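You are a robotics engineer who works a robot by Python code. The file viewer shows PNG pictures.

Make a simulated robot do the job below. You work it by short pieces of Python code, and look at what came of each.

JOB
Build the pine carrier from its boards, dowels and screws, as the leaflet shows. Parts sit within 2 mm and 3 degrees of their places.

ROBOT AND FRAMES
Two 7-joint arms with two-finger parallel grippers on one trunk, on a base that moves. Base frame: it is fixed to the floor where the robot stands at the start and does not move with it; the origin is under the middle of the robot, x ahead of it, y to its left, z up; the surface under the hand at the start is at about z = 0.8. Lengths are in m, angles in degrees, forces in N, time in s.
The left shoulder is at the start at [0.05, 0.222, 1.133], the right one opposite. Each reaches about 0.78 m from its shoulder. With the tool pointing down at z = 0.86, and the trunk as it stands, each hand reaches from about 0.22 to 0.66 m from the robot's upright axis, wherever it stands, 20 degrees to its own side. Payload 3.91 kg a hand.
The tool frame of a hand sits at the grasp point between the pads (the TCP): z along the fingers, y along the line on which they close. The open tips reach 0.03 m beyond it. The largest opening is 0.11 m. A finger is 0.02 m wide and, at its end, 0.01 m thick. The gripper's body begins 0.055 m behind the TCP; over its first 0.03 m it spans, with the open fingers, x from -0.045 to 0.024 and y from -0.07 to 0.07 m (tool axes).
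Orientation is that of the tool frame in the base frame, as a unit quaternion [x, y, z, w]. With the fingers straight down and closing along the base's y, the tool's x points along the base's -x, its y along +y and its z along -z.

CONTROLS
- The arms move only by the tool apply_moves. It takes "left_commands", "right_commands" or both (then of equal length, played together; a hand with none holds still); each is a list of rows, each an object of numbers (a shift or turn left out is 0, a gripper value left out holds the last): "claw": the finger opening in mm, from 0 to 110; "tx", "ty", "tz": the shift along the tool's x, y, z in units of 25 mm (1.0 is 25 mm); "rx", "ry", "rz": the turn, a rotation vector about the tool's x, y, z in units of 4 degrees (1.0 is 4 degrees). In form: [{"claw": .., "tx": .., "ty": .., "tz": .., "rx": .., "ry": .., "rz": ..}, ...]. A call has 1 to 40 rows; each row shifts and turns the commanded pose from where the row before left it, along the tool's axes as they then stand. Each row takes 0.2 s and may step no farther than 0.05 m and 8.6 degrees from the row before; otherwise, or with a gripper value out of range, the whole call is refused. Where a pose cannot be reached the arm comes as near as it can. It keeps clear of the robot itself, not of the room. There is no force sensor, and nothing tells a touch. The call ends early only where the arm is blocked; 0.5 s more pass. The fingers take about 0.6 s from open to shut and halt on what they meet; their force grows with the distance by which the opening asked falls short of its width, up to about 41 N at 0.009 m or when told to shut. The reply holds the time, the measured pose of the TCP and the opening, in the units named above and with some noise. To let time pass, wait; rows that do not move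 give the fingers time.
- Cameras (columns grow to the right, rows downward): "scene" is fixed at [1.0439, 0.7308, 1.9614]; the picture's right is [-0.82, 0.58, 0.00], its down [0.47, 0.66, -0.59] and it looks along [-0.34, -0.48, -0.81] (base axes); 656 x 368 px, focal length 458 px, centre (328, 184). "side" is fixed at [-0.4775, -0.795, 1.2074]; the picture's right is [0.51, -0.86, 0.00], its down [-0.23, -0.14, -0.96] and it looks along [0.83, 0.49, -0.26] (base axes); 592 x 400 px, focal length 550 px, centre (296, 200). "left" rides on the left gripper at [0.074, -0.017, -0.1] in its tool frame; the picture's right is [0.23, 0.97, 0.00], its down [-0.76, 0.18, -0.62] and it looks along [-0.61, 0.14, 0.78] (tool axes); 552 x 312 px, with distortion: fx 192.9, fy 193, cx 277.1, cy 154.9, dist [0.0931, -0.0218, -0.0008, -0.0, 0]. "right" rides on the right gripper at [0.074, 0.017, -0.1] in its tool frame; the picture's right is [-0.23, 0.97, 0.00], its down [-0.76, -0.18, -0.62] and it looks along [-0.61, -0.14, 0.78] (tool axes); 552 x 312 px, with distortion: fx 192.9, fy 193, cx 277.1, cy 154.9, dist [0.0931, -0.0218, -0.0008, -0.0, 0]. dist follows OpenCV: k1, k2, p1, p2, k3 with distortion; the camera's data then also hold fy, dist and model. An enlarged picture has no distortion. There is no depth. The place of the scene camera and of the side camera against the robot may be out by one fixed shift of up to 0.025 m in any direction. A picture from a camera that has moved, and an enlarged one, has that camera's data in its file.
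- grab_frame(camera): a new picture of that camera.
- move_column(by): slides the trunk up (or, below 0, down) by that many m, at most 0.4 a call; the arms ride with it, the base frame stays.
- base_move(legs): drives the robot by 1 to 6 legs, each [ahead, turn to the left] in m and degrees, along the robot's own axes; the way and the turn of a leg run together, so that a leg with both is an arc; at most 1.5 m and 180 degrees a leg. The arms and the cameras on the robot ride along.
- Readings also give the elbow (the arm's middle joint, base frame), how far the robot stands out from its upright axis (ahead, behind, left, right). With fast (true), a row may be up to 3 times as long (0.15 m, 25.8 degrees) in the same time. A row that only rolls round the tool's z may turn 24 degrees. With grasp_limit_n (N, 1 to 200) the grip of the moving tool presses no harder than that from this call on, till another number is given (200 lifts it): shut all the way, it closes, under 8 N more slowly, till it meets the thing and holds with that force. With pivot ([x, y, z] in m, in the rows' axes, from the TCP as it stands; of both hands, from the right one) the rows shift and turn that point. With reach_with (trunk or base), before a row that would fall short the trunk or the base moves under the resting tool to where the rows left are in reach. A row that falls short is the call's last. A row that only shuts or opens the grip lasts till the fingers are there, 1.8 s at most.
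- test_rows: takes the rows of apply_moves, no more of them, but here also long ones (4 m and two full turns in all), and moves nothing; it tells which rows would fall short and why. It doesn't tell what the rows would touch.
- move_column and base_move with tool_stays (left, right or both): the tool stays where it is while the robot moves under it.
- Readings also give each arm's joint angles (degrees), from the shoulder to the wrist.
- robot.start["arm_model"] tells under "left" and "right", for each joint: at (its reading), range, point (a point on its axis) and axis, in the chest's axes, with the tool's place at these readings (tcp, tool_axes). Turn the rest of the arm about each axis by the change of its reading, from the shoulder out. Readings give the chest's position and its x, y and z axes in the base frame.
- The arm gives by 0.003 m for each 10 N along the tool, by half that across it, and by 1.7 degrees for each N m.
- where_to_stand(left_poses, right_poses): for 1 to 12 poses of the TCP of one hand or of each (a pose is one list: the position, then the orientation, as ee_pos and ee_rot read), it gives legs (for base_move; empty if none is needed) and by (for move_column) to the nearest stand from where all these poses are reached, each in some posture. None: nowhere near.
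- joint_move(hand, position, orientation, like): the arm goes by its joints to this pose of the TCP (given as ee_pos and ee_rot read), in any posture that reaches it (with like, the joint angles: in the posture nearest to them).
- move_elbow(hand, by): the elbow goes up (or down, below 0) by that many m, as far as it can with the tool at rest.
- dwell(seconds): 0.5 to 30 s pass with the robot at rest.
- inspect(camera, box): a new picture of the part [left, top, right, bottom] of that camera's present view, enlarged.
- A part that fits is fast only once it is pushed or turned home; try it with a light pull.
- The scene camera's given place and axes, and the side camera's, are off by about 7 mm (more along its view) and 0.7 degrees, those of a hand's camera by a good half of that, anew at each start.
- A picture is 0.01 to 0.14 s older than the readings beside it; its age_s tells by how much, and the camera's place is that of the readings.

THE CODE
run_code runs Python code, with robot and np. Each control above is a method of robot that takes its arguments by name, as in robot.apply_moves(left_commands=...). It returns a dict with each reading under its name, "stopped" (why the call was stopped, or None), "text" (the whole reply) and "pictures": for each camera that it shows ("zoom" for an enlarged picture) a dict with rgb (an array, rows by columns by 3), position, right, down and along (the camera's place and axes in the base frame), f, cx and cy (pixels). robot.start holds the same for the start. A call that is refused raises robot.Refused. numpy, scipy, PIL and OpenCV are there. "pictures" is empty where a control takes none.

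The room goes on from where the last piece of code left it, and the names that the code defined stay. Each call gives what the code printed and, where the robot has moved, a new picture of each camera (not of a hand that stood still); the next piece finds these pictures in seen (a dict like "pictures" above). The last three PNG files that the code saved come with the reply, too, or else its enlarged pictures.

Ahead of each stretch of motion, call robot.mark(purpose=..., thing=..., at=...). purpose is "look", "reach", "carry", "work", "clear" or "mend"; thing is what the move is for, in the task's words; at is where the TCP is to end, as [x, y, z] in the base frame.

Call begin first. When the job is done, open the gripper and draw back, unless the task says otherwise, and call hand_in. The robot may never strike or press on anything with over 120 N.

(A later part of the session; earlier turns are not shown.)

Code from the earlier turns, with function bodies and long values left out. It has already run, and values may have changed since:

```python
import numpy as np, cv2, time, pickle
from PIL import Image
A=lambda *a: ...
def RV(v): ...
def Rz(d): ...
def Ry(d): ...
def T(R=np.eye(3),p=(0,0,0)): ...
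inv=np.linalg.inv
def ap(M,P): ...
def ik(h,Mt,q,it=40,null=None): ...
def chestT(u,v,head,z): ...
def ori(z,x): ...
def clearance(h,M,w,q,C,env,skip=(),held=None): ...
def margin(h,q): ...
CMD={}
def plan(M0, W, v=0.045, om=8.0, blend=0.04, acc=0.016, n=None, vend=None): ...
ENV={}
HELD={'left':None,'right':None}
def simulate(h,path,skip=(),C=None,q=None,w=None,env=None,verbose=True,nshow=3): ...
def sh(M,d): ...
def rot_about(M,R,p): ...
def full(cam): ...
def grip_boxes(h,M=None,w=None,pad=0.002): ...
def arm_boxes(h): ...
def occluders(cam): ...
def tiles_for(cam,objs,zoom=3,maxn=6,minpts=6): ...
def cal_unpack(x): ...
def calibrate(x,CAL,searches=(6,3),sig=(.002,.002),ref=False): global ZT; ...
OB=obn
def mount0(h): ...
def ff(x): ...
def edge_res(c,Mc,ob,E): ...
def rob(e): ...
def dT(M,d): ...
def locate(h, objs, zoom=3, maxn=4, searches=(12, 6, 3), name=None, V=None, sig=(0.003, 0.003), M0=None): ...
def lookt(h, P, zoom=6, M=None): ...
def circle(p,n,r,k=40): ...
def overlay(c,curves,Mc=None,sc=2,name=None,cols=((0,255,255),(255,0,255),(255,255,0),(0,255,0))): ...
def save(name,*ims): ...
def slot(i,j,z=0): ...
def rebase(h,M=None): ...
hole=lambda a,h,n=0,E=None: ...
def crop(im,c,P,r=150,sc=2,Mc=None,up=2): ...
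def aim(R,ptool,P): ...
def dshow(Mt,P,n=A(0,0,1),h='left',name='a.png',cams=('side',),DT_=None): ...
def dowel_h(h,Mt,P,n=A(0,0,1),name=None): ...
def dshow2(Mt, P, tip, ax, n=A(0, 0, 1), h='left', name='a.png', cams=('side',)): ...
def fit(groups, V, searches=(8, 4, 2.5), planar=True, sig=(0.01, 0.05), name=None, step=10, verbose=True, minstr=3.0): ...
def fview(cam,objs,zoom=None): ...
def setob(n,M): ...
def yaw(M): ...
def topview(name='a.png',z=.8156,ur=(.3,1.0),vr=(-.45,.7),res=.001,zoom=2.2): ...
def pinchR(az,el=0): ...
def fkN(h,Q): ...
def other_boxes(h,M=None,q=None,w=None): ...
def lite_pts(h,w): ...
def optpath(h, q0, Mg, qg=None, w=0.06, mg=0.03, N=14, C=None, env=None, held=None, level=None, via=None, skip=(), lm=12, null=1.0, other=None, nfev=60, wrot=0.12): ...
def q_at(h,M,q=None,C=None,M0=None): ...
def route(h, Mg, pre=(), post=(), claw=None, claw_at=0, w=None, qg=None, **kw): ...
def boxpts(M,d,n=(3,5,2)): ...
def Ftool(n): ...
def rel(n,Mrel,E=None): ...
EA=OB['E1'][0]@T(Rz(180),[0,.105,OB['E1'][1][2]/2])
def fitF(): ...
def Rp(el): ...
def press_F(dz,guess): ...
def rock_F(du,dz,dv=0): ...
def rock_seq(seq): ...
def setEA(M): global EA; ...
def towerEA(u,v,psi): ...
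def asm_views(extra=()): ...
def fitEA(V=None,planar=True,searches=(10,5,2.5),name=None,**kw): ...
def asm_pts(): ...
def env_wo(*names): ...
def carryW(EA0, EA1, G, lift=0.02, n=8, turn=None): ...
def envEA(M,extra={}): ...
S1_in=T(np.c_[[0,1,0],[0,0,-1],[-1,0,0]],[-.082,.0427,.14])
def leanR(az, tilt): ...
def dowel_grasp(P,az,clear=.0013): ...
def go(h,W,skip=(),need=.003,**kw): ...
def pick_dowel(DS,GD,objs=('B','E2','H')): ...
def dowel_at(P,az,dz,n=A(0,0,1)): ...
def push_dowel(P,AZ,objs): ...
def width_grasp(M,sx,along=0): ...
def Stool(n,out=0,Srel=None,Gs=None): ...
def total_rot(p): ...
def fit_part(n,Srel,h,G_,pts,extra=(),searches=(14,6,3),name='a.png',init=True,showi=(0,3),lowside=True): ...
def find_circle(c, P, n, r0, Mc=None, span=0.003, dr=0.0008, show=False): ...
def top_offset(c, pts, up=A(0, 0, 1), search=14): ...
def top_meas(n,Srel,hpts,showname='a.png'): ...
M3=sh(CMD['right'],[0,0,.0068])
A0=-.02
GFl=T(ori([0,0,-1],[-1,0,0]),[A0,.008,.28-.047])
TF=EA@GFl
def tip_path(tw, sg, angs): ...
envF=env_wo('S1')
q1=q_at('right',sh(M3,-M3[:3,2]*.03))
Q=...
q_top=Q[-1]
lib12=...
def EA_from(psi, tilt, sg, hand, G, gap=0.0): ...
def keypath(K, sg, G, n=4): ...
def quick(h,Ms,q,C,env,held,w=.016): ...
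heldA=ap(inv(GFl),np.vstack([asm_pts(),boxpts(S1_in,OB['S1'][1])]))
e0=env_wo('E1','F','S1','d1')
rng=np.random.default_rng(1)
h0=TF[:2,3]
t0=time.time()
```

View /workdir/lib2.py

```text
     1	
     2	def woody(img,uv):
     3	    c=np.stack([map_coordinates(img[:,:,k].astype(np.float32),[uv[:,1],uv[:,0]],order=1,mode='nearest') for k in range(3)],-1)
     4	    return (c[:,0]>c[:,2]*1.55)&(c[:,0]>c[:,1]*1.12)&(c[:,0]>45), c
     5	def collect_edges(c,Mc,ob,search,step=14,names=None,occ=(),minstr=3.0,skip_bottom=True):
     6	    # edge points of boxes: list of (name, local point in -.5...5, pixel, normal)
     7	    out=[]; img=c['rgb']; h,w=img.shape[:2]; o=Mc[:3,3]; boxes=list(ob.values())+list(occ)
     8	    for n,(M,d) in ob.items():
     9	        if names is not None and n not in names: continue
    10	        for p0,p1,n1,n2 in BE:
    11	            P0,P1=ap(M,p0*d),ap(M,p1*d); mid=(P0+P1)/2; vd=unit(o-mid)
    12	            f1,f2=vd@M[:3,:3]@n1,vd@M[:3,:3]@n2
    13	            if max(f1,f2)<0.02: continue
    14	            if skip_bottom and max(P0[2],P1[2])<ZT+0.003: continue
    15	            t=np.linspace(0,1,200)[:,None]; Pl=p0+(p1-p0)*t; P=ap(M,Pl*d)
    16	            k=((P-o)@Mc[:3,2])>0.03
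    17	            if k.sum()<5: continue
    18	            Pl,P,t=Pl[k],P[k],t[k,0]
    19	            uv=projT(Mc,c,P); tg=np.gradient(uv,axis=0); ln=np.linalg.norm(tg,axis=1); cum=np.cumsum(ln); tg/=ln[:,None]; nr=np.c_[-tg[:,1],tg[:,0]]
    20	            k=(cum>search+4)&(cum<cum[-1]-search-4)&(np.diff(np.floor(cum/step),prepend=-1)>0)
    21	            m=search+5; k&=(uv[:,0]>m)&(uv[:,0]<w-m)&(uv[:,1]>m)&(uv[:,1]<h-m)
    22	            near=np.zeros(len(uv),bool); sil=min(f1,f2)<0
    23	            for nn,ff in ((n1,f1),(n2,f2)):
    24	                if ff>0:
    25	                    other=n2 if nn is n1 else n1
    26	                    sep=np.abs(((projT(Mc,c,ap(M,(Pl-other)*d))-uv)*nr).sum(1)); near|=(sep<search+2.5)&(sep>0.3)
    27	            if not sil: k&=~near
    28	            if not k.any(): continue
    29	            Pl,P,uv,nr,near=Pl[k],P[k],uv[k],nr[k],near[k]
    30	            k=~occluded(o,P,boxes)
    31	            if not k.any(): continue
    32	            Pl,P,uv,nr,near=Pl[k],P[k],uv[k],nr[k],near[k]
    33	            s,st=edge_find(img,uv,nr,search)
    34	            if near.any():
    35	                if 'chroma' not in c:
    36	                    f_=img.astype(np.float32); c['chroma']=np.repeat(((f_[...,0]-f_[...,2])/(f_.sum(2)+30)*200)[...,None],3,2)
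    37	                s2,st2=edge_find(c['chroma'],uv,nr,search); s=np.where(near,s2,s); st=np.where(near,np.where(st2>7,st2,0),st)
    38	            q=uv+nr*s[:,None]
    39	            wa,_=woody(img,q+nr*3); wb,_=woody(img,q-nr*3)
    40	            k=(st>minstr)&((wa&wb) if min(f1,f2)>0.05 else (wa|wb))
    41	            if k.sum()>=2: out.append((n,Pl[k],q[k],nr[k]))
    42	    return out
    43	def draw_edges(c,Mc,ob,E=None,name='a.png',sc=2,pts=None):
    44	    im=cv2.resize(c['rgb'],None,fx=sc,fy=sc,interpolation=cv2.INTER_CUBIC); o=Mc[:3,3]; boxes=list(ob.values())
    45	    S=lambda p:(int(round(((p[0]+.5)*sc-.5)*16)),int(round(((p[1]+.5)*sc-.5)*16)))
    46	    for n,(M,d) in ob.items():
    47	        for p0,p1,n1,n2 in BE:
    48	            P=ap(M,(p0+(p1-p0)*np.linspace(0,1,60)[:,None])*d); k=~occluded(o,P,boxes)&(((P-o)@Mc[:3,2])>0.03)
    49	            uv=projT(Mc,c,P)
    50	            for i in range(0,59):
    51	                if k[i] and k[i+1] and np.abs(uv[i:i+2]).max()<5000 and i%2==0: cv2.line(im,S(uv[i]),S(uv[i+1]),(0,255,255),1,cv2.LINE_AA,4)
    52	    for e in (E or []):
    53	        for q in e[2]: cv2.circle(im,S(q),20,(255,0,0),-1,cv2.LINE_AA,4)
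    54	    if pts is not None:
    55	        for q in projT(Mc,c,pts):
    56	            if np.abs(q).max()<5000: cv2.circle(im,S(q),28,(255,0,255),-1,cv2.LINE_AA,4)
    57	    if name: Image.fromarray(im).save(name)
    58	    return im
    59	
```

View /workdir/lib3.py

```text
     1	
     2	AM=robot.start['arm_model']
     3	def _skew(a): return np.array([[0,-a[2],a[1]],[a[2],0,-a[0]],[-a[1],a[0],0]])
     4	KIN={}
     5	for h in ('left','right'):
     6	    m=AM[h]; ax=np.array([unit(a) for a in m['axis']]); Rt=np.array(m['tool_axes']).T; u_,s_,v_=np.linalg.svd(Rt)
     7	    KIN[h]=dict(q0=np.radians(m['at']),lim=np.radians(m['range']),p=A(m['point']),a=ax,K=[_skew(a) for a in ax],K2=[_skew(a)@_skew(a) for a in ax],T0=T(u_@v_,m['tcp']))
     8	def fk(h,q):
     9	    k=KIN[h]; R=np.eye(3); t=np.zeros(3); P=np.zeros((7,3)); Ax=np.zeros((7,3))
    10	    for i in range(7):
    11	        P[i]=R@k['p'][i]+t; Ax[i]=R@k['a'][i]; d=q[i]-k['q0'][i]
    12	        Ri=np.eye(3)+np.sin(d)*k['K'][i]+(1-np.cos(d))*k['K2'][i]
    13	        t=t+R@(k['p'][i]-Ri@k['p'][i]); R=R@Ri
    14	    return T(R@k['T0'][:3,:3],R@k['T0'][:3,3]+t),P,Ax
    15	def _rv(R):
    16	    c=np.clip((np.trace(R)-1)/2,-1,1); a=np.arccos(c); w=A(R[2,1]-R[1,2],R[0,2]-R[2,0],R[1,0]-R[0,1])
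    17	    if a>3.0: return rv(R)
    18	    return w*(0.5 if a<1e-6 else a/(2*np.sin(a)))
    19	def jac(M,P,Ax): return np.vstack([np.cross(Ax,M[:3,3]-P).T,Ax.T*0.25])
    20	def ik(h,Mt,q,it=40,null=None):
    21	    lim=KIN[h]['lim']; q=q.copy()
    22	    for n in range(it):
    23	        M,P,Ax=fk(h,q); e=np.r_[Mt[:3,3]-M[:3,3],_rv(Mt[:3,:3]@M[:3,:3].T)*0.25]; en=np.linalg.norm(e)
    24	        if en<2e-5 and n>0: break
    25	        J=jac(M,P,Ax); w=np.ones(7)
    26	        for _ in range(3):
    27	            Jw=J*w; dq=w*(Jw.T@np.linalg.solve(Jw@Jw.T+np.eye(6)*(1e-5+0.05*en**2),e))
    28	            bad=((q+dq<lim[:,0])|(q+dq>lim[:,1]))&(w>0)
    29	            if not bad.any(): break
    30	            w[bad]=0
    31	        mx=np.abs(dq).max()
    32	        if mx>0.4: dq*=0.4/mx
    33	        q=np.clip(q+dq,lim[:,0],lim[:,1])
    34	    return q,en
    35	def chestT(u,v,head,z): return T(Rz(head),[u,v,z])
    36	def ori(z,x):
    37	    z=unit(z); x=A(x); x=unit(x-z*(x@z)); return np.c_[x,np.cross(z,x),z]
    38	def azel(az,el): a,e=np.radians(az),np.radians(el); return A(np.cos(a)*np.cos(e),np.sin(a)*np.cos(e),np.sin(e))
    39	def _boxpts(x,y,z,n=(2,2,2)):
    40	    g=np.meshgrid(np.linspace(*x,n[0]),np.linspace(*y,n[1]),np.linspace(*z,n[2])); return np.c_[g[0].ravel(),g[1].ravel(),g[2].ravel()]
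    41	def hand_pts(h,w):
    42	    s=-1 if h=='left' else 1; L=[];R=[];N=[]
    43	    def add(p,r,n): p=np.atleast_2d(p); L.append(p); R.extend([r]*len(p)); N.extend([n]*len(p))
    44	    add(_boxpts((-.025,.025),(-.07,.07),(-.105,-.055),(3,8,3)),0,'body')
    45	    add(_boxpts((-.055,-.025),(-.018,.018),(-.11,-.07),(2,3,3)),0,'box'); add(_boxpts((-.046,-.025),(-.012,.012),(-.07,-.055)),0,'box')
    46	    add([[.082,s*.02,-.117]],.023,'cam'); add([[.055,s*.013,-.125]],.012,'cam')
    47	    add([[0,0,-.12],[0,0,-.15]],.041,'flange')
    48	    for sg in (-1,1):
    49	        add(_boxpts((-.01,.01),(sg*w/2,sg*(w/2+.01)),(.008,.03),(3,2,4)),0,'tip')
    50	        add(_boxpts((-.011,.011),(sg*w/2,sg*(w/2+.017)),(-.055,.006),(2,2,6)),0,'finger')
    51	    return np.vstack(L),A(R),N
    52	def arm_pts(h,q,C):
    53	    M,P,Ax=fk(h,q); t=np.linspace(0,1,7)[:,None]
    54	    ua=P[1]+(P[3]-P[1])*t[2:-1]; fa=P[3]+(P[5]-P[3])*t[1:-1]
    55	    return ap(C,np.vstack([ua,P[3],fa,P[5]])),A([.055]*4+[.065]+[.047]*5+[.052]),['upper']*4+['elbow']+['fore']*5+['wrist']
    56	def sdf(box,P):
    57	    M,d=box; q=np.abs((P-M[:3,3])@M[:3,:3])-A(d)/2
    58	    return np.linalg.norm(np.maximum(q,0),axis=1)+np.minimum(q.max(1),0)
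    59	def aabb(x,y,z): return (T(p=[np.mean(x),np.mean(y),np.mean(z)]),A(x[1]-x[0],y[1]-y[0],z[1]-z[0]))
    60	FIX={'bench':aabb((.398,.957),(-.586,1.8),(.70,.80)),'wall':aabb((.985,1.2),(-2,2),(0,2.5)),
    61	 'sheet':(T(Ry(30),[.618,-.15,.934]),A(.006,.424,.302)),'gusset':(T(Ry(30),[.66,-.15,.885]),A(.09,.31,.2)),'plate':aabb((.54,.733),(-.364,.058),(.8,.803)),
    62	 'holder':aabb((.845,.915),(.07,.26),(.8,.869)),'yellow':aabb((.862,.896),(.19,.224),(.869,.998)),'driver':aabb((.856,.904),(.104,.144),(.869,1.028)),
    63	 'block':aabb((.447,.627),(.446,.536),(.8,.831)),'pins':aabb((.457,.617),(.456,.526),(.83,.846)),'neigh':aabb((.45,.95),(.74,1.4),(.8,.95))}
    64	def self_boxes(C):
    65	    return {'chest':(C@T(p=[0.01,0,0.0]),A(.19,.30,.19)),'head':(C@T(p=[0,0,.25]),A(.2,.2,.3)),'waist':(C@T(p=[0,0,-.2]),A(.14,.14,.25)),'pelvis':(C@T(p=[-.05,0,-.39]),A(.2,.33,.18)),'thigh':(C@T(Ry(-25),[.05,0,-.58]),A(.12,.36,.35))}
    66	def clearance(h,M,w,q,C,env,skip=(),held=None):
    67	    out=[]; p,r,n=hand_pts(h,w); p=ap(M,p)
    68	    if held is not None: p=np.vstack([p,ap(M,held)]); r=np.r_[r,np.zeros(len(held))]; n=n+['held']*len(held)
    69	    if q is not None:
    70	        p2,r2,n2=arm_pts(h,q,C); p=np.vstack([p,p2]); r=np.r_[r,r2]; n=n+n2
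    71	    n=np.array(n); E=dict(env); E.update(self_boxes(C))
    72	    for k,b in E.items():
    73	        if k in skip: continue
    74	        d=sdf(b,p)-r
    75	        for s in skip:
    76	            if isinstance(s,tuple) and s[1] in (k,'*'): d[n==s[0]]=9
    77	        if k in ('chest','head','waist'): d[n=='upper']=9
    78	        i=np.argmin(d); out.append((round(float(d[i]),4),str(n[i]),k))
    79	    return sorted(out)
    80	def margin(h,q): lim=KIN[h]['lim']; return np.degrees(np.minimum(q-lim[:,0],lim[:,1]-q))
    81	def ik_all(h,M,C,n=24,seed=0):
    82	    rng=np.random.default_rng(seed); lim=KIN[h]['lim']; Mt=inv(C)@M; S=[]
    83	    for i in range(n):
    84	        q=lim[:,0]+(lim[:,1]-lim[:,0])*rng.uniform(.1,.9,7); q[1]=np.radians(rng.uniform(0,75)); q[0]=np.radians(rng.uniform(0,120))
    85	        q,e=ik(h,Mt,q,60)
    86	        if e<3e-4: S.append(q)
    87	    return S
    88	def best(h,M,C,env,w=.02,skip=(),k=2,n=24,held=None):
    89	    out=[]
    90	    for q in ik_all(h,M,C,n):
    91	        if q[1]>np.radians(80): continue
    92	        cl=[c for c in clearance(h,M,w,q,C,env,skip+(('tip','*'),('finger','*')),held)]
    93	        out.append((min(margin(h,q).min()/500,.05,cl[0][0])+1e-5*margin(h,q).min(),np.degrees(q).round(),cl[0],ap(C,fk(h,q)[1][3]).round(2)))
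    94	    out.sort(key=lambda a:-a[0]); return out[:k]
    95	def show(nm,h,M,C,env,**kw):
    96	    b=best(h,M,C,env,**kw); print(nm,h,'NONE' if not b else '')
    97	    for s,q,c,e in b: print('    %.3f'%s,q,c,'elbow',e)
    98	def tipT(R,tip,s=0.0): return T(R,A(tip)-R[:,2]*(0.03-s))
    99	
```

View /workdir/lib4.py

```text
     1	
     2	S={}; CMD={}; LOG=[]
     3	def upd(r):
     4	    for h in ('left','right'):
     5	        if h+'_ee_pos' in r:
     6	            S[h]=BW@T(Rot.from_quat(r[h+'_ee_rot']).as_matrix(),r[h+'_ee_pos']); S[h+'w']=r[h+'_gripper_width']; S[h+'q']=np.radians(r[h+'_joint angles'])
     7	    if 'chest position' in r:
     8	        u_,s_,v_=np.linalg.svd(np.array(r['chest axes']).T); S['C']=BW@T(u_@v_,r['chest position']); S['clock']=r['clock']; S['trunk']=r['trunk travel left (down, up)']
     9	    for h in ('left','right'):
    10	        if h in r.get('pictures',{}): S[h+'pic']=r['pictures'][h]
    11	    LOG.append({k:v for k,v in r.items() if k!='pictures'})
    12	    if r.get('stopped'): print('STOPPED:',r['stopped'])
    13	    return r
    14	def perr(M,Mt): return (M[:3,3]-Mt[:3,3])*1e3, np.degrees(rv(M[:3,:3]@Mt[:3,:3].T))
    15	def status(hs=('left','right')):
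    16	    for h in hs:
    17	        s=''
    18	        if h in CMD: e=perr(S[h],CMD[h]); s='err mm %s deg %s'%(e[0].round(1),e[1].round(2))
    19	        print(h,S[h][:3,3].round(4),'w %.1f'%(S[h+'w']*1e3),'q',np.degrees(S[h+'q']).round(),s)
    20	    print('chest',S['C'][:3,3].round(4),'head %.2f'%np.degrees(rv(S['C'][:3,:3]))[2],'t',S['clock'])
    21	def plan(M0,W,v=0.045,om=8.0,blend=0.04,acc=0.016,n=None,vend=None):
    22	    # W: list of poses or (pose, claw mm); gives list of (pose, claw or None), corners rounded
    23	    Ms=[M0]+[w[0] if isinstance(w,tuple) else w for w in W]; cl=[w[1] if isinstance(w,tuple) else None for w in W]
    24	    k=v/np.radians(om); P=[];Q=[];I=[]; ds=0.001
    25	    for i in range(len(W)):
    26	        a,b=Ms[i],Ms[i+1]; r=rv(a[:3,:3].T@b[:3,:3]); L=max(np.linalg.norm(b[:3,3]-a[:3,3]),np.linalg.norm(r)*k,ds); m=int(np.ceil(L/ds))
    27	        t=np.arange(0 if i==0 else 1,m+1)[:,None]/m
    28	        P.append(a[:3,3]+(b[:3,3]-a[:3,3])*t); Q.append((Rot.from_matrix(a[:3,:3])*Rot.from_rotvec(r*t)).as_quat()); I+= [i]*len(t)
    29	    P=np.vstack(P); Q=np.vstack(Q)
    30	    for i in range(1,len(Q)):
    31	        if Q[i]@Q[i-1]<0: Q[i]=-Q[i]
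    32	    hb=int(blend/ds)
    33	    if hb>0 and len(W)>1:
    34	        X=np.c_[P,Q]; cs=np.vstack([np.zeros(7),np.cumsum(X,0)]); i=np.arange(len(X)); hw=np.minimum(hb,np.minimum(i,len(X)-1-i))
    35	        X=(cs[i+hw+1]-cs[i-hw])/(2*hw+1)[:,None]; P=X[:,:3]; Q=X[:,3:]/np.linalg.norm(X[:,3:],axis=1)[:,None]
    36	    Rr=Rot.from_quat(Q); d=np.maximum(np.linalg.norm(np.diff(P,axis=0),axis=1),(Rr[:-1].inv()*Rr[1:]).magnitude()*k)+1e-9
    37	    s=np.r_[0,np.cumsum(d)]; L=s[-1]
    38	    def prof(N):
    39	        i=np.arange(N); w=np.minimum(np.minimum((i+1)*acc,(N-i)*(vend or acc)),v); return w
    40	    N=1
    41	    while prof(N).sum()<L: N+=1
    42	    if n: N=max(N,n)
    43	    w=prof(N); ss=np.cumsum(w)/w.sum()*L; f=np.interp(ss,s,np.arange(len(s))); out=[]; sl=Slerp(np.arange(len(s)),Rr); done=-1
    44	    for j,fj in enumerate(f):
    45	        p=A([np.interp(fj,np.arange(len(s)),P[:,a]) for a in range(3)]); seg=I[min(int(np.ceil(fj-1e-9)),len(I)-1)]; c=None
    46	        for i in range(done+1,seg+1):
    47	            if cl[i] is not None: c=cl[i]
    48	        done=seg; out.append((T(sl(min(fj,len(s)-1)).as_matrix(),p),c))
    49	    out[-1]=(Ms[-1].copy(),out[-1][1])
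    50	    return out
    51	def to_rows(M0,path):
    52	    rows=[]; M=M0
    53	    for Mn,c in path:
    54	        D=inv(M)@Mn; t=D[:3,3]/0.025; r=np.degrees(rv(D[:3,:3]))/4
    55	        row=dict(zip(('tx','ty','tz','rx','ry','rz'),[round(float(a),5) for a in np.r_[t,r]]))
    56	        if c is not None: row['claw']=float(c)
    57	        rows.append(row); M=Mn
    58	    return rows
    59	ENV={}; HELD={'left':None,'right':None}
    60	def simulate(h,path,skip=(),C=None,q=None,w=None,env=None,verbose=True,nshow=3):
    61	    C=S['C'] if C is None else C; q=S[h+'q'] if q is None else q; w=S[h+'w'] if w is None else w; env=ENV if env is None else env
    62	    worst={}; Ci=inv(C); mm=(999,0,0); em=0; Qs=[]
    63	    for i,(M,c) in enumerate(path):
    64	        if c is not None: w=c/1e3
    65	        q,e=ik(h,Ci@M,q); em=max(em,e); Qs.append(q); mg=margin(h,q)
    66	        if mg.min()<mm[0]: mm=(round(mg.min()),int(mg.argmin())+1,i)
    67	        for d,a,b in clearance(h,M,w,q,C,env,skip,HELD[h])[:6]:
    68	            if (a,b) not in worst or d<worst[(a,b)][0]: worst[(a,b)]=(d,i)
    69	    L=sorted((v[0],k[0],k[1],v[1]) for k,v in worst.items())
    70	    if verbose: print(h,len(path),'rows; ik err %.1f mm; limit margin %s;'%(em*1e3,mm),'q end',np.degrees(q).round(),'clear',[(round(l[0]*1e3),)+l[1:] for l in L[:nshow]])
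    71	    return Qs,L
    72	def arm_gap(pl,Ql,pr,Qr,C=None,wl=.06,wr=.06):
    73	    C=S['C'] if C is None else C; n=max(len(pl),len(pr)); b=(9,)
    74	    for i in range(n):
    75	        X=[]
    76	        for h,p,Q,w in (('left',pl,Ql,wl),('right',pr,Qr,wr)):
    77	            j=min(i,len(p)-1); a,r,nm=hand_pts(h,w); a2,r2,n2=arm_pts(h,Q[j],C); X.append((np.vstack([ap(p[j][0],a),a2]),np.r_[r,r2],nm+n2))
    78	        D=np.linalg.norm(X[0][0][:,None]-X[1][0][None],axis=2)-X[0][1][:,None]-X[1][1][None]; k=np.unravel_index(D.argmin(),D.shape)
    79	        if D[k]<b[0]: b=(round(float(D[k]),3),X[0][2][k[0]],X[1][2][k[1]],i)
    80	    return b
    81	def _rows(paths):
    82	    n=max(len(p) for p in paths.values()); R={}
    83	    for h,p in paths.items():
    84	        r=to_rows(CMD[h],p); R[h+'_commands']=r+[{'tx':0.0}]*(n-len(r))
    85	    return R,n
    86	def check(skip=(),nshow=3,**paths):
    87	    Q={h:simulate(h,p,skip,nshow=nshow)[0] for h,p in paths.items()}; P=dict(paths)
    88	    for h in ('left','right'):
    89	        if h not in P: P[h]=[(S[h],None)]; Q[h]=[S[h+'q']]
    90	    print('arm gap',arm_gap(P['left'],Q['left'],P['right'],Q['right']))
    91	    R,n=_rows(paths); t=robot.test_rows(**{k:v[:40] for k,v in R.items()}); print('test_rows:',t['text'][:400],'(first 40 of %d)'%n if n>40 else '')
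    92	def run(kw={},quiet=False,**paths):
    93	    R,n=_rows(paths)
    94	    for i in range(0,n,40):
    95	        r=upd(robot.apply_moves(**{k:v[i:i+40] for k,v in R.items()},**kw))
    96	        extra=[k for k in r if k not in robot.start]
    97	        for k in extra: print(k,':',r[k])
    98	        if r['stopped']:
    99	            for h in paths: CMD[h]=S[h].copy()
   100	            break
   101	        for h,p in paths.items(): CMD[h]=p[min(i+40,len(p))-1][0].copy()
   102	    if not quiet: status(tuple(paths))
   103	    return r
   104	def hold(M,c=None,n=1): return [(M.copy(),c)]+[(M.copy(),None)]*(n-1)
   105	def sh(M,d): N=M.copy(); N[:3,3]+=A(d); return N
   106	def rot_about(M,R,p): p=A(p); return T(R,p-R@p)@M
   107	def mark(purpose,thing,M): robot.mark(purpose=purpose,thing=thing,at=[round(float(a),4) for a in ap(WB,M[:3,3])])
   108	def pose7(M): Mb=WB@M; return [float(a) for a in Mb[:3,3]],[float(a) for a in Rot.from_matrix(Mb[:3,:3]).as_quat()]
   109	def cT(c): return BW@Tcam0(c)@T6(CC[c['cam']])
   110	FULL={'scene':(656,368),'side':(592,400),'left':(552,312),'right':(552,312)}
   111	def full(cam):
   112	    if cam in ('scene','side'): c=dict(robot.start['pictures'][cam])
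   113	    else: c=dict(robot.grab_frame(camera=cam)['pictures'][cam])
   114	    c['cam']=cam; return c
   115	def look(cam,P,zoom=6,name=None,sc=2,c0=None):
   116	    c0=c0 or full(cam); uv=projT(cT(c0),c0,P).mean(0); W_,H_=FULL[cam]; w,h=W_/zoom,H_/zoom
   117	    x=np.clip(uv[0]-w/2,0,W_-w); y=np.clip(uv[1]-h/2,0,H_-h)
   118	    z=dict(insp(cam,[x,y,x+w,y+h],name,sc)); z['cam']=cam; z['t']=S['clock']; return z
   119	
```

View /workdir/lib7.py

```text
     1	
     2	def edge_res(c,Mc,ob,E):
     3	    if not E: return np.zeros(0)
     4	    P=np.vstack([ap(ob[n][0],Pl*ob[n][1]) for n,Pl,q,nr in E]); q=np.vstack([e[2] for e in E]); nr=np.vstack([e[3] for e in E])
     5	    return ((projT(Mc,c,P)-q)*nr).sum(1)
     6	def rob(e): return np.sign(e)*np.sqrt(np.log1p(e*e))
     7	def dT(M,d): return T(RV(d[3:])@M[:3,:3],M[:3,3]+d[:3])
     8	def locate(h,objs,zoom=3,maxn=4,searches=(12,6,3),name=None,V=None,sig=(.003,.003),M0=None):
     9	    # true tool pose of hand h from the known boards in its camera
    10	    V=V or tiles_for(h,objs,zoom,maxn); M0=S[h] if M0 is None else M0; d=np.zeros(6)
    11	    for search in searches:
    12	        for c in V: c['E']=collect_edges(c,dT(M0,d)@MTF[h],OB,search,names=objs,occ=c['occ'],skip_bottom=False,step=10)
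    13	        f=lambda d:np.concatenate([d/np.r_[[sig[0]]*3,[sig[1]]*3]]+[rob(edge_res(c,dT(M0,d)@MTF[h],OB,c['E'])/(0.2*search)) for c in V])
    14	        s=least_squares(f,d,x_scale=.001); d=s.x
    15	    e=np.concatenate([edge_res(c,dT(M0,d)@MTF[h],OB,c['E']) for c in V]); sd=np.sqrt(np.diag(inv(s.jac.T@s.jac)))
    16	    print('locate',h,'seen-read mm',(d[:3]*1e3).round(2),'deg',np.degrees(d[3:]).round(2),'n',len(e),'med %.2f'%np.median(np.abs(e)),'sd',(sd*1e3).round(2))
    17	    M=dT(M0,d)
    18	    if name: Image.fromarray(np.vstack([draw_edges(c,M@MTF[h],OB,c['E'],None,2) for c in V[:2]])).save(name)
    19	    S[h+'true']=M; S[h+'V']=V
    20	    return M
    21	def lookt(h,P,zoom=6,M=None):
    22	    # zoom of a hand camera at bench point(s) P, M = true tool pose
    23	    c0=S[h+'pic']; Mc=(S[h] if M is None else M)@MTF[h]; uv=projT(Mc,c0,P).mean(0); W_,H_=FULL[h]; w,hh=W_/zoom,H_/zoom
    24	    x=np.clip(uv[0]-w/2,0,W_-w); y=np.clip(uv[1]-hh/2,0,H_-hh)
    25	    z=dict(insp(h,[x,y,x+w,y+hh])); z['cam']=h; z['t']=S['clock']; z['M']=Mc; return z
    26	def circle(p,n,r,k=40):
    27	    R=ori(n,[.31,.2,.93] if abs(unit(n)[2])<.8 else [1,0,0]); a=np.linspace(0,2*np.pi,k,endpoint=False)
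    28	    return A(p)+r*(np.outer(np.cos(a),R[:,0])+np.outer(np.sin(a),R[:,1]))
    29	def overlay(c,curves,Mc=None,sc=2,name=None,cols=((0,255,255),(255,0,255),(255,255,0),(0,255,0))):
    30	    Mc=Mc if Mc is not None else (c['M'] if 'M' in c else cT(c))
    31	    im=cv2.resize(c['rgb'],None,fx=sc,fy=sc,interpolation=cv2.INTER_CUBIC)
    32	    for i,P in enumerate(curves):
    33	        for q in projT(Mc,c,P):
    34	            if np.abs(q).max()<5000: cv2.circle(im,(int(((q[0]+.5)*sc-.5)*16),int(((q[1]+.5)*sc-.5)*16)),16,cols[i%len(cols)],-1,cv2.LINE_AA,4)
    35	    if name: Image.fromarray(im).save(name)
    36	    return im
    37	def save(name,*ims):
    38	    w=max(i.shape[1] for i in ims); Image.fromarray(np.vstack([np.pad(i,((0,0),(0,w-i.shape[1]),(0,0))) for i in ims])).save(name)
    39	
```

View /workdir/lib8.py

```text
     1	
     2	def fit(groups,V,searches=(8,4,2.5),planar=True,sig=(.01,.05),name=None,step=10,verbose=True,minstr=3.0):
     3	    # groups: list of lists of board names that move together. V: views (fixed cameras, or with 'M')
     4	    x=np.zeros(6*len(groups)); names=[n for g in groups for n in g]; ctr=[np.mean([OB[n][0][:3,3] for n in g],0) for g in groups]
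     5	    pr=np.tile(np.r_[sig[0],sig[0],1e-5 if planar else sig[0],[1e-5 if planar else sig[1]]*2,sig[1]],len(groups))
     6	    def Ds(x): return [T(p=x[6*i:6*i+3])@T(RV(x[6*i+3:6*i+6]),ctr[i]-RV(x[6*i+3:6*i+6])@ctr[i]) for i in range(len(groups))]
     7	    def obs(x):
     8	        o=dict(OB)
     9	        for D,g in zip(Ds(x),groups):
    10	            for n in g: o[n]=(D@OB[n][0],OB[n][1])
    11	        return o
    12	    Mv=[c['M'] if 'M' in c else cT(c) for c in V]
    13	    for search in searches:
    14	        o=obs(x)
    15	        for c,M in zip(V,Mv): c['E']=collect_edges(c,M,o,search,names=names,occ=c.get('occ',[]),skip_bottom=False,step=step,minstr=minstr)
    16	        def f(x): o=obs(x); return np.concatenate([x/pr]+[rob(edge_res(c,M,o,c['E'])/(0.15*search)) for c,M in zip(V,Mv)])
    17	        s=least_squares(f,x,x_scale=np.minimum(pr,.001)); x=s.x
    18	    o=obs(x); e=np.concatenate([edge_res(c,M,o,c['E']) for c,M in zip(V,Mv)]); sd=np.sqrt(np.diag(inv(s.jac.T@s.jac))); D=Ds(x)
    19	    if verbose:
    20	        for i,g in enumerate(groups): print('fit',g,'moved mm',(x[6*i:6*i+3]*1e3).round(2),'deg',np.degrees(x[6*i+3:6*i+6]).round(2),'n',sum(len(q[2]) for c in V for q in c['E'] if q[0] in g),'sd',(sd[6*i:6*i+6]*1e3).round(1))
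    21	        print('   med px %.2f, share within 1 px %.2f'%(np.median(np.abs(e)),np.mean(np.abs(e)<1)))
    22	    OB.update(o); ENV.update({k:v for k,v in o.items() if k in ENV})
    23	    if name: save(name,*[draw_edges(c,M,OB,c['E'],None,2 if len(V)==1 else 1.3) for c,M in list(zip(V,Mv))[:3]])
    24	    return D
    25	def fview(cam,objs,zoom=None):
    26	    P=np.vstack([ap(OB[n][0],_boxpts((-.5,.5),(-.5,.5),(-.5,.5))*OB[n][1]) for n in objs]); c0=full(cam); uv=projT(cT(c0),c0,P); W_,H_=FULL[cam]
    27	    lo,hi=uv.min(0)-8,uv.max(0)+8; z=zoom or min(6,W_/(hi-lo)[0],H_/(hi-lo)[1]); w,h=W_/z,H_/z; m=(lo+hi)/2
    28	    x=np.clip(m[0]-w/2,0,W_-w); y=np.clip(m[1]-h/2,0,H_-h)
    29	    c=dict(insp(cam,[x,y,x+w,y+h])); c['cam']=cam; c['t']=S['clock']; c['occ']=occluders(cam); return c
    30	def setob(n,M): OB[n]=(M,OB[n][1]); ENV.update({n:OB[n]} if n in ENV else {})
    31	def yaw(M): return np.degrees(np.arctan2(M[1,0],M[0,0]))
    32	def topview(name='a.png',z=.8156,ur=(.3,1.0),vr=(-.45,.7),res=.001,zoom=2.2):
    33	    c=look('scene',[np.mean(ur),np.mean(vr),.8],zoom)
    34	    im=rectify([(cT(c),c)],T(Rz(-90),[0,0,z]),(-vr[1],-vr[0]),ur,res)
    35	    for u in np.arange(np.ceil(ur[0]*20)/20,ur[1],0.05):
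    36	        r_=int(round((ur[1]-u)/res)); cv2.line(im,(0,r_),(15,r_),(255,255,0)); cv2.putText(im,'%.2f'%u,(16,r_+4),0,0.45,(255,255,0))
    37	    for v in np.arange(np.ceil(vr[0]*10)/10,vr[1],0.1):
    38	        c_=int(round((vr[1]-v)/res)); cv2.line(im,(c_,0),(c_,15),(255,255,0)); cv2.putText(im,'%.1f'%v,(c_-14,30),0,0.45,(255,255,0))
    39	    save(name,im)
    40	
```

View /workdir/lib9.py

```text
     1	
     2	def fkN(h,Q):
     3	    k=KIN[h]; N=len(Q); R=np.tile(np.eye(3),(N,1,1)); t=np.zeros((N,3)); P=np.zeros((N,7,3)); Ax=np.zeros((N,7,3))
     4	    for i in range(7):
     5	        P[:,i]=R@k['p'][i]+t; Ax[:,i]=R@k['a'][i]; d=(Q[:,i]-k['q0'][i])[:,None,None]
     6	        Ri=np.eye(3)+np.sin(d)*k['K'][i]+(1-np.cos(d))*k['K2'][i]
     7	        t=t+np.einsum('nij,nj->ni',R,k['p'][i]-Ri@k['p'][i]); R=R@Ri
     8	    return R@k['T0'][:3,:3],R@k['T0'][:3,3]+t,P,Ax
     9	def other_boxes(h,M=None,q=None,w=None):
    10	    o='right' if h=='left' else 'left'; keep=(S[o],S[o+'q'])
    11	    if M is not None: S[o],S[o+'q']=M,q
    12	    B=grip_boxes(o,S[o],w)+arm_boxes(o); S[o],S[o+'q']=keep
    13	    return {'other%d'%i:b for i,b in enumerate(B)}
    14	def lite_pts(h,w):
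    15	    s=-1 if h=='left' else 1; L=[];R=[]
    16	    def add(p,r): p=np.atleast_2d(p); L.append(p); R.extend([r]*len(p))
    17	    add(_boxpts((-.015,.015),(-.06,.06),(-.095,-.065),(2,4,2)),.011); add([[-.038,0,-.092],[-.033,0,-.068]],.02); add([[.082,s*.02,-.117]],.023); add([[0,0,-.135]],.042)
    18	    for sg in (-1,1):
    19	        add([[a,sg*(w/2+.005),.025] for a in (-.005,.005)],.006); add([[0,sg*(w/2+.008),b] for b in (0,-.03)],.012)
    20	    return np.vstack(L),A(R)
    21	def optpath(h,q0,Mg,qg=None,w=.06,mg=.03,N=14,C=None,env=None,held=None,level=None,via=None,skip=(),lm=12,null=1.0,other=None,nfev=60,wrot=.12):
    22	    # joint path from q0 to the pose Mg; level=(tool vector, max tilt deg, bench vector); via={fraction:position}
    23	    C=S['C'] if C is None else C; E={k:v for k,v in (ENV if env is None else env).items() if k not in skip}; E.update(other_boxes(h) if other is None else other); SB=self_boxes(C)
    24	    hp,hr=lite_pts(h,w); held=HELD[h] if held is None else held
    25	    if held is not None: hp=np.vstack([hp,held]); hr=np.r_[hr,np.zeros(len(held))]
    26	    lim=KIN[h]['lim']; Mc=inv(C)@Mg; Rc,tc=C[:3,:3],C[:3,3]; ar=A([.055,.055,.065,.047,.047,.047,.047,.052]); rad=np.r_[hr,ar]; nh=len(hp)
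    27	    def dist(R,t,P):
    28	        X=np.concatenate([np.einsum('nij,kj->nki',R,hp)+t[:,None],np.stack([P[:,1]+(P[:,3]-P[:,1])*f for f in (.5,.75,1)]+[P[:,3]+(P[:,5]-P[:,3])*f for f in (.2,.4,.6,.8,1)],1)],1)@Rc.T+tc
    29	        F=X.reshape(-1,3); d=np.min([sdf(b,F) for b in E.values()],0).reshape(len(R),-1); ds=np.min([sdf(b,F) for b in SB.values()],0).reshape(len(R),-1)+.008; ds[:,nh:nh+2]=9
    30	        return np.minimum(d,ds)-rad,X
    31	    if qg is None: qg=[q for q in ik_all(h,Mg,C,30)]
    32	    elif np.ndim(qg)==1: qg=[ik(h,Mc,np.radians(qg),60)[0]]
    33	    if not len(qg): print('no goal posture'); return None
    34	    grp={}
    35	    for q in qg:
    36	        key=(q[5]>0,q[1]>np.pi/2,round((q[6]+q[4]*np.cos(q[5]))/2.5)); c=np.linalg.norm(q-q0)+3*max(0,q[1]-1.35)+3*max(0,-q[1])
    37	        if key not in grp or c<grp[key][0]: grp[key]=(c,q)
    38	    cands=[q for c,q in sorted(grp.values(),key=lambda a:a[0])][:4]; out=[]
    39	    for qg in cands:
    40	        R,t,P,_=fkN(h,np.array([q0,qg])); d0,X0=dist(R,t,P); d0[1,nh:]=mg
    41	        def f(x):
    42	            Q=np.vstack([q0,x.reshape(N,7)]); Qm=(Q[1:]+Q[:-1])/2; R,t,P,Ax=fkN(h,np.vstack([Q,Qm])); d,X=dist(R,t,P)
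    43	            need=np.minimum(mg,np.minimum(d0[0]+.45*np.linalg.norm(X-X0[0],axis=2),d0[1]+.45*np.linalg.norm(X-X0[1],axis=2))); pen=np.maximum(need-d,0)*12
    44	            J=np.concatenate([np.cross(Ax[N+1:],t[N+1:,None]-P[N+1:]),Ax[N+1:]*.25],2); nv=np.linalg.svd(J)[0][:,:,6]; dq=np.diff(Q,axis=0); nul=nv*(nv*dq).sum(1)[:,None]
    45	            r=[pen[1:N+1],pen[N+1:],np.diff(t[:N+1],axis=0),(R[1:N+1]-R[:N]).reshape(N,9)*wrot,dq*.07,nul*null,np.maximum(Q[1:,1:2]-np.radians(72),0)*.25,np.maximum(np.radians(lm)-np.minimum(Q[1:]-lim[:,0],lim[:,1]-Q[1:]),0)*1.5]
    46	            if level is not None:
    47	                v=(R[1:N+1]@A(level[0]))@Rc.T; r.append(np.maximum(np.arccos(np.clip(v@A(level[2]),-1,1))-np.radians(level[1]),0)[:,None]*2)
    48	            g=np.zeros((N,6)); g[-1]=np.r_[t[N]-Mc[:3,3],_rv(R[N]@Mc[:3,:3].T)*.25]*30
    49	            for fr,pv in (via or {}).items(): i=int(round(fr*N)); g[i-1,:3]=(t[i]@Rc.T+tc-A(pv))*2
    50	            return np.concatenate(r+[g],1).ravel()
    51	        x=(q0+(qg-q0)*np.linspace(0,1,N+1)[1:,None]).ravel(); m=len(f(x))//N; sp=np.zeros((N*m,N*7),bool)
    52	        for i in range(N): sp[i*m:(i+1)*m,max(0,i-1)*7:(i+1)*7]=True
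    53	        def jacf(x):
    54	            f0=f(x); J=np.zeros(sp.shape)
    55	            for par in range(2):
    56	                for j in range(7):
    57	                    cols=np.arange(par,N,2)*7+j; xx=x.copy(); xx[cols]+=1e-5; df=(f(xx)-f0)/1e-5
    58	                    for c in cols: J[sp[:,c],c]=df[sp[:,c]]
    59	            return J,f0
    60	        lam=1e-2
    61	        for it in range(nfev):
    62	            J,f0=jacf(x); k=np.abs(J).any(1); J=J[k]; H=J.T@J; g=J.T@f0[k]; c0=f0@f0
    63	            for _ in range(8):
    64	                xn=x-np.linalg.solve(H+lam*np.eye(len(x)),g); fn=f(xn)
    65	                if fn@fn<c0: lam=max(lam/3,1e-5); x=xn; break
    66	                lam*=5
    67	            else: break
    68	            if c0-fn@fn<1e-4*c0 and it>8: break
    69	        fn=f(x); Q=np.vstack([q0,x.reshape(N,7)]); out.append((fn@fn,Q))
    70	    out.sort(key=lambda a:a[0]); c,Q=out[0]; R,t,P,_=fkN(h,Q)
    71	    print('optpath',h,'costs',[round(float(o[0]),3) for o in out],'len %.2f'%np.linalg.norm(np.diff(t,axis=0),axis=1).sum(),'q end',np.degrees(Q[-1]).round())
    72	    S[h+'optq']=Q[-1]
    73	    return [C@T(R[i],t[i]) for i in range(1,N)]+[Mg.copy()]
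    74	def q_at(h,M,q=None,C=None,M0=None):
    75	    C=S['C'] if C is None else C; q=S[h+'q'] if q is None else q; M0=C@fk(h,q)[0]
    76	    for Mi,_ in plan(M0,[M]): q=ik(h,inv(C)@Mi,q)[0]
    77	    return q
    78	def route(h,Mg,pre=(),post=(),claw=None,claw_at=0,w=None,qg=None,**kw):
    79	    # waypoints: pre, an optimised way to Mg, post
    80	    q=S[h+'q']
    81	    for m in pre: q=q_at(h,m[0] if isinstance(m,tuple) else m,q,kw.get('C'))
    82	    w=w if w is not None else max(S[h+'w'],(claw or 0)/1e3)
    83	    W=optpath(h,q,Mg,qg,w=w,**kw)
    84	    if claw is not None: W[claw_at]=(W[claw_at],claw)
    85	    return list(pre)+W+list(post)
    86	
```

```python
import os, time
import inspect as _insp, types
src=''.join(open(f'/workdir/lib{i}.py').read() for i in range(1,13))
fn=[k for k,v in list(globals().items()) if isinstance(v,types.FunctionType) and ('def %s('%k) not in src and v.__module__ in ('__main__',None,'builtins',__name__)]
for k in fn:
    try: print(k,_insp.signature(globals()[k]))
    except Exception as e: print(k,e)
print({k:(np.round(v[0][:3,3],3),np.round(v[1],3)) for k,v in ENV.items()})
for cam in ('scene','side','right'):
    c=robot.grab_frame(camera=cam)['pictures'][cam]; Image.fromarray(cv2.resize(c['rgb'],None,fx=2,fy=2,interpolation=cv2.INTER_CUBIC)).save(f'/workdir/pics/{cam}.png')
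```

```text
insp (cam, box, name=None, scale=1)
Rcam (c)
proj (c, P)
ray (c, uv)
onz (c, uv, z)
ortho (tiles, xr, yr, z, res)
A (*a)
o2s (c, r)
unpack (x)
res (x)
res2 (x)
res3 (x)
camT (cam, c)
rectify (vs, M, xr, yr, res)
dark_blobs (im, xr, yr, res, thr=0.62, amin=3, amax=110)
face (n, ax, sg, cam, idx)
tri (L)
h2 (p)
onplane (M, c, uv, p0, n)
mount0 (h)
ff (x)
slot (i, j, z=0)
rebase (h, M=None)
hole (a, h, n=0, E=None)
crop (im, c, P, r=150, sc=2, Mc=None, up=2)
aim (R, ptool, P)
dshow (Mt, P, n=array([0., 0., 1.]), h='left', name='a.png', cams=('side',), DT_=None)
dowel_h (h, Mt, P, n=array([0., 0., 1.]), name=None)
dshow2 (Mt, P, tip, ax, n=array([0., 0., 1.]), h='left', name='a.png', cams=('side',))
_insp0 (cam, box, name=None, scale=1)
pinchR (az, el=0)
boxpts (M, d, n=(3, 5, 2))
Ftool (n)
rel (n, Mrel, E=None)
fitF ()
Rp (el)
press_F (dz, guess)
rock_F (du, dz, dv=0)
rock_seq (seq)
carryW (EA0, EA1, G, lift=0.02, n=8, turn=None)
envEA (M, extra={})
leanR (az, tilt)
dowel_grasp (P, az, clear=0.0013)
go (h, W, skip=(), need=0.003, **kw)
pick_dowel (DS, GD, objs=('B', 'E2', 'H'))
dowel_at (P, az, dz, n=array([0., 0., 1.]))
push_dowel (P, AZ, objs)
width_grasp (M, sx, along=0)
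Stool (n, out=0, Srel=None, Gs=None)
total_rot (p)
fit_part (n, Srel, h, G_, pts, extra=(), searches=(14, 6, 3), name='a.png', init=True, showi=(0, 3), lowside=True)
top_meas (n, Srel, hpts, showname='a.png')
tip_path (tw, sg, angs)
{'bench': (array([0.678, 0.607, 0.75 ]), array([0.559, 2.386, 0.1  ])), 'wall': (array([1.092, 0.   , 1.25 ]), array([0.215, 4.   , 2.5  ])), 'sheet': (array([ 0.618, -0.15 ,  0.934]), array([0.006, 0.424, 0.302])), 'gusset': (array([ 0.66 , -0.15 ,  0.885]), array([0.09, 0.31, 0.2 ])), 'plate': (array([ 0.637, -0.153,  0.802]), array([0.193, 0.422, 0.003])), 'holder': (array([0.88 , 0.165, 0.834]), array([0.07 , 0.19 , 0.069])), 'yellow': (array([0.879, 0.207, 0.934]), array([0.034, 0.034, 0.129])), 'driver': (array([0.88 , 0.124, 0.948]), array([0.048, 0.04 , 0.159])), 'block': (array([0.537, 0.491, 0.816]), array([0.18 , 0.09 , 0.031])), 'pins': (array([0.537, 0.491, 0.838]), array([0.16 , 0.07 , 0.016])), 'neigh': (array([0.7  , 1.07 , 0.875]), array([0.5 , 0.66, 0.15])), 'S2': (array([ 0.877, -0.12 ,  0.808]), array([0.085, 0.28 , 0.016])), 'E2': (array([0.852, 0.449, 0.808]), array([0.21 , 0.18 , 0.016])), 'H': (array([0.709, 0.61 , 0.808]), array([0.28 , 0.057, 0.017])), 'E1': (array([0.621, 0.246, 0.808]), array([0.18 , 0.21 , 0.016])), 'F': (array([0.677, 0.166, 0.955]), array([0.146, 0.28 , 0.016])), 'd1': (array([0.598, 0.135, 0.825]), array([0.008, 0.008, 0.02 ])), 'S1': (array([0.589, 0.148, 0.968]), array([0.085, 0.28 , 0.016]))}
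at 106 s; pictures: scene.png, side.png, right.png
```

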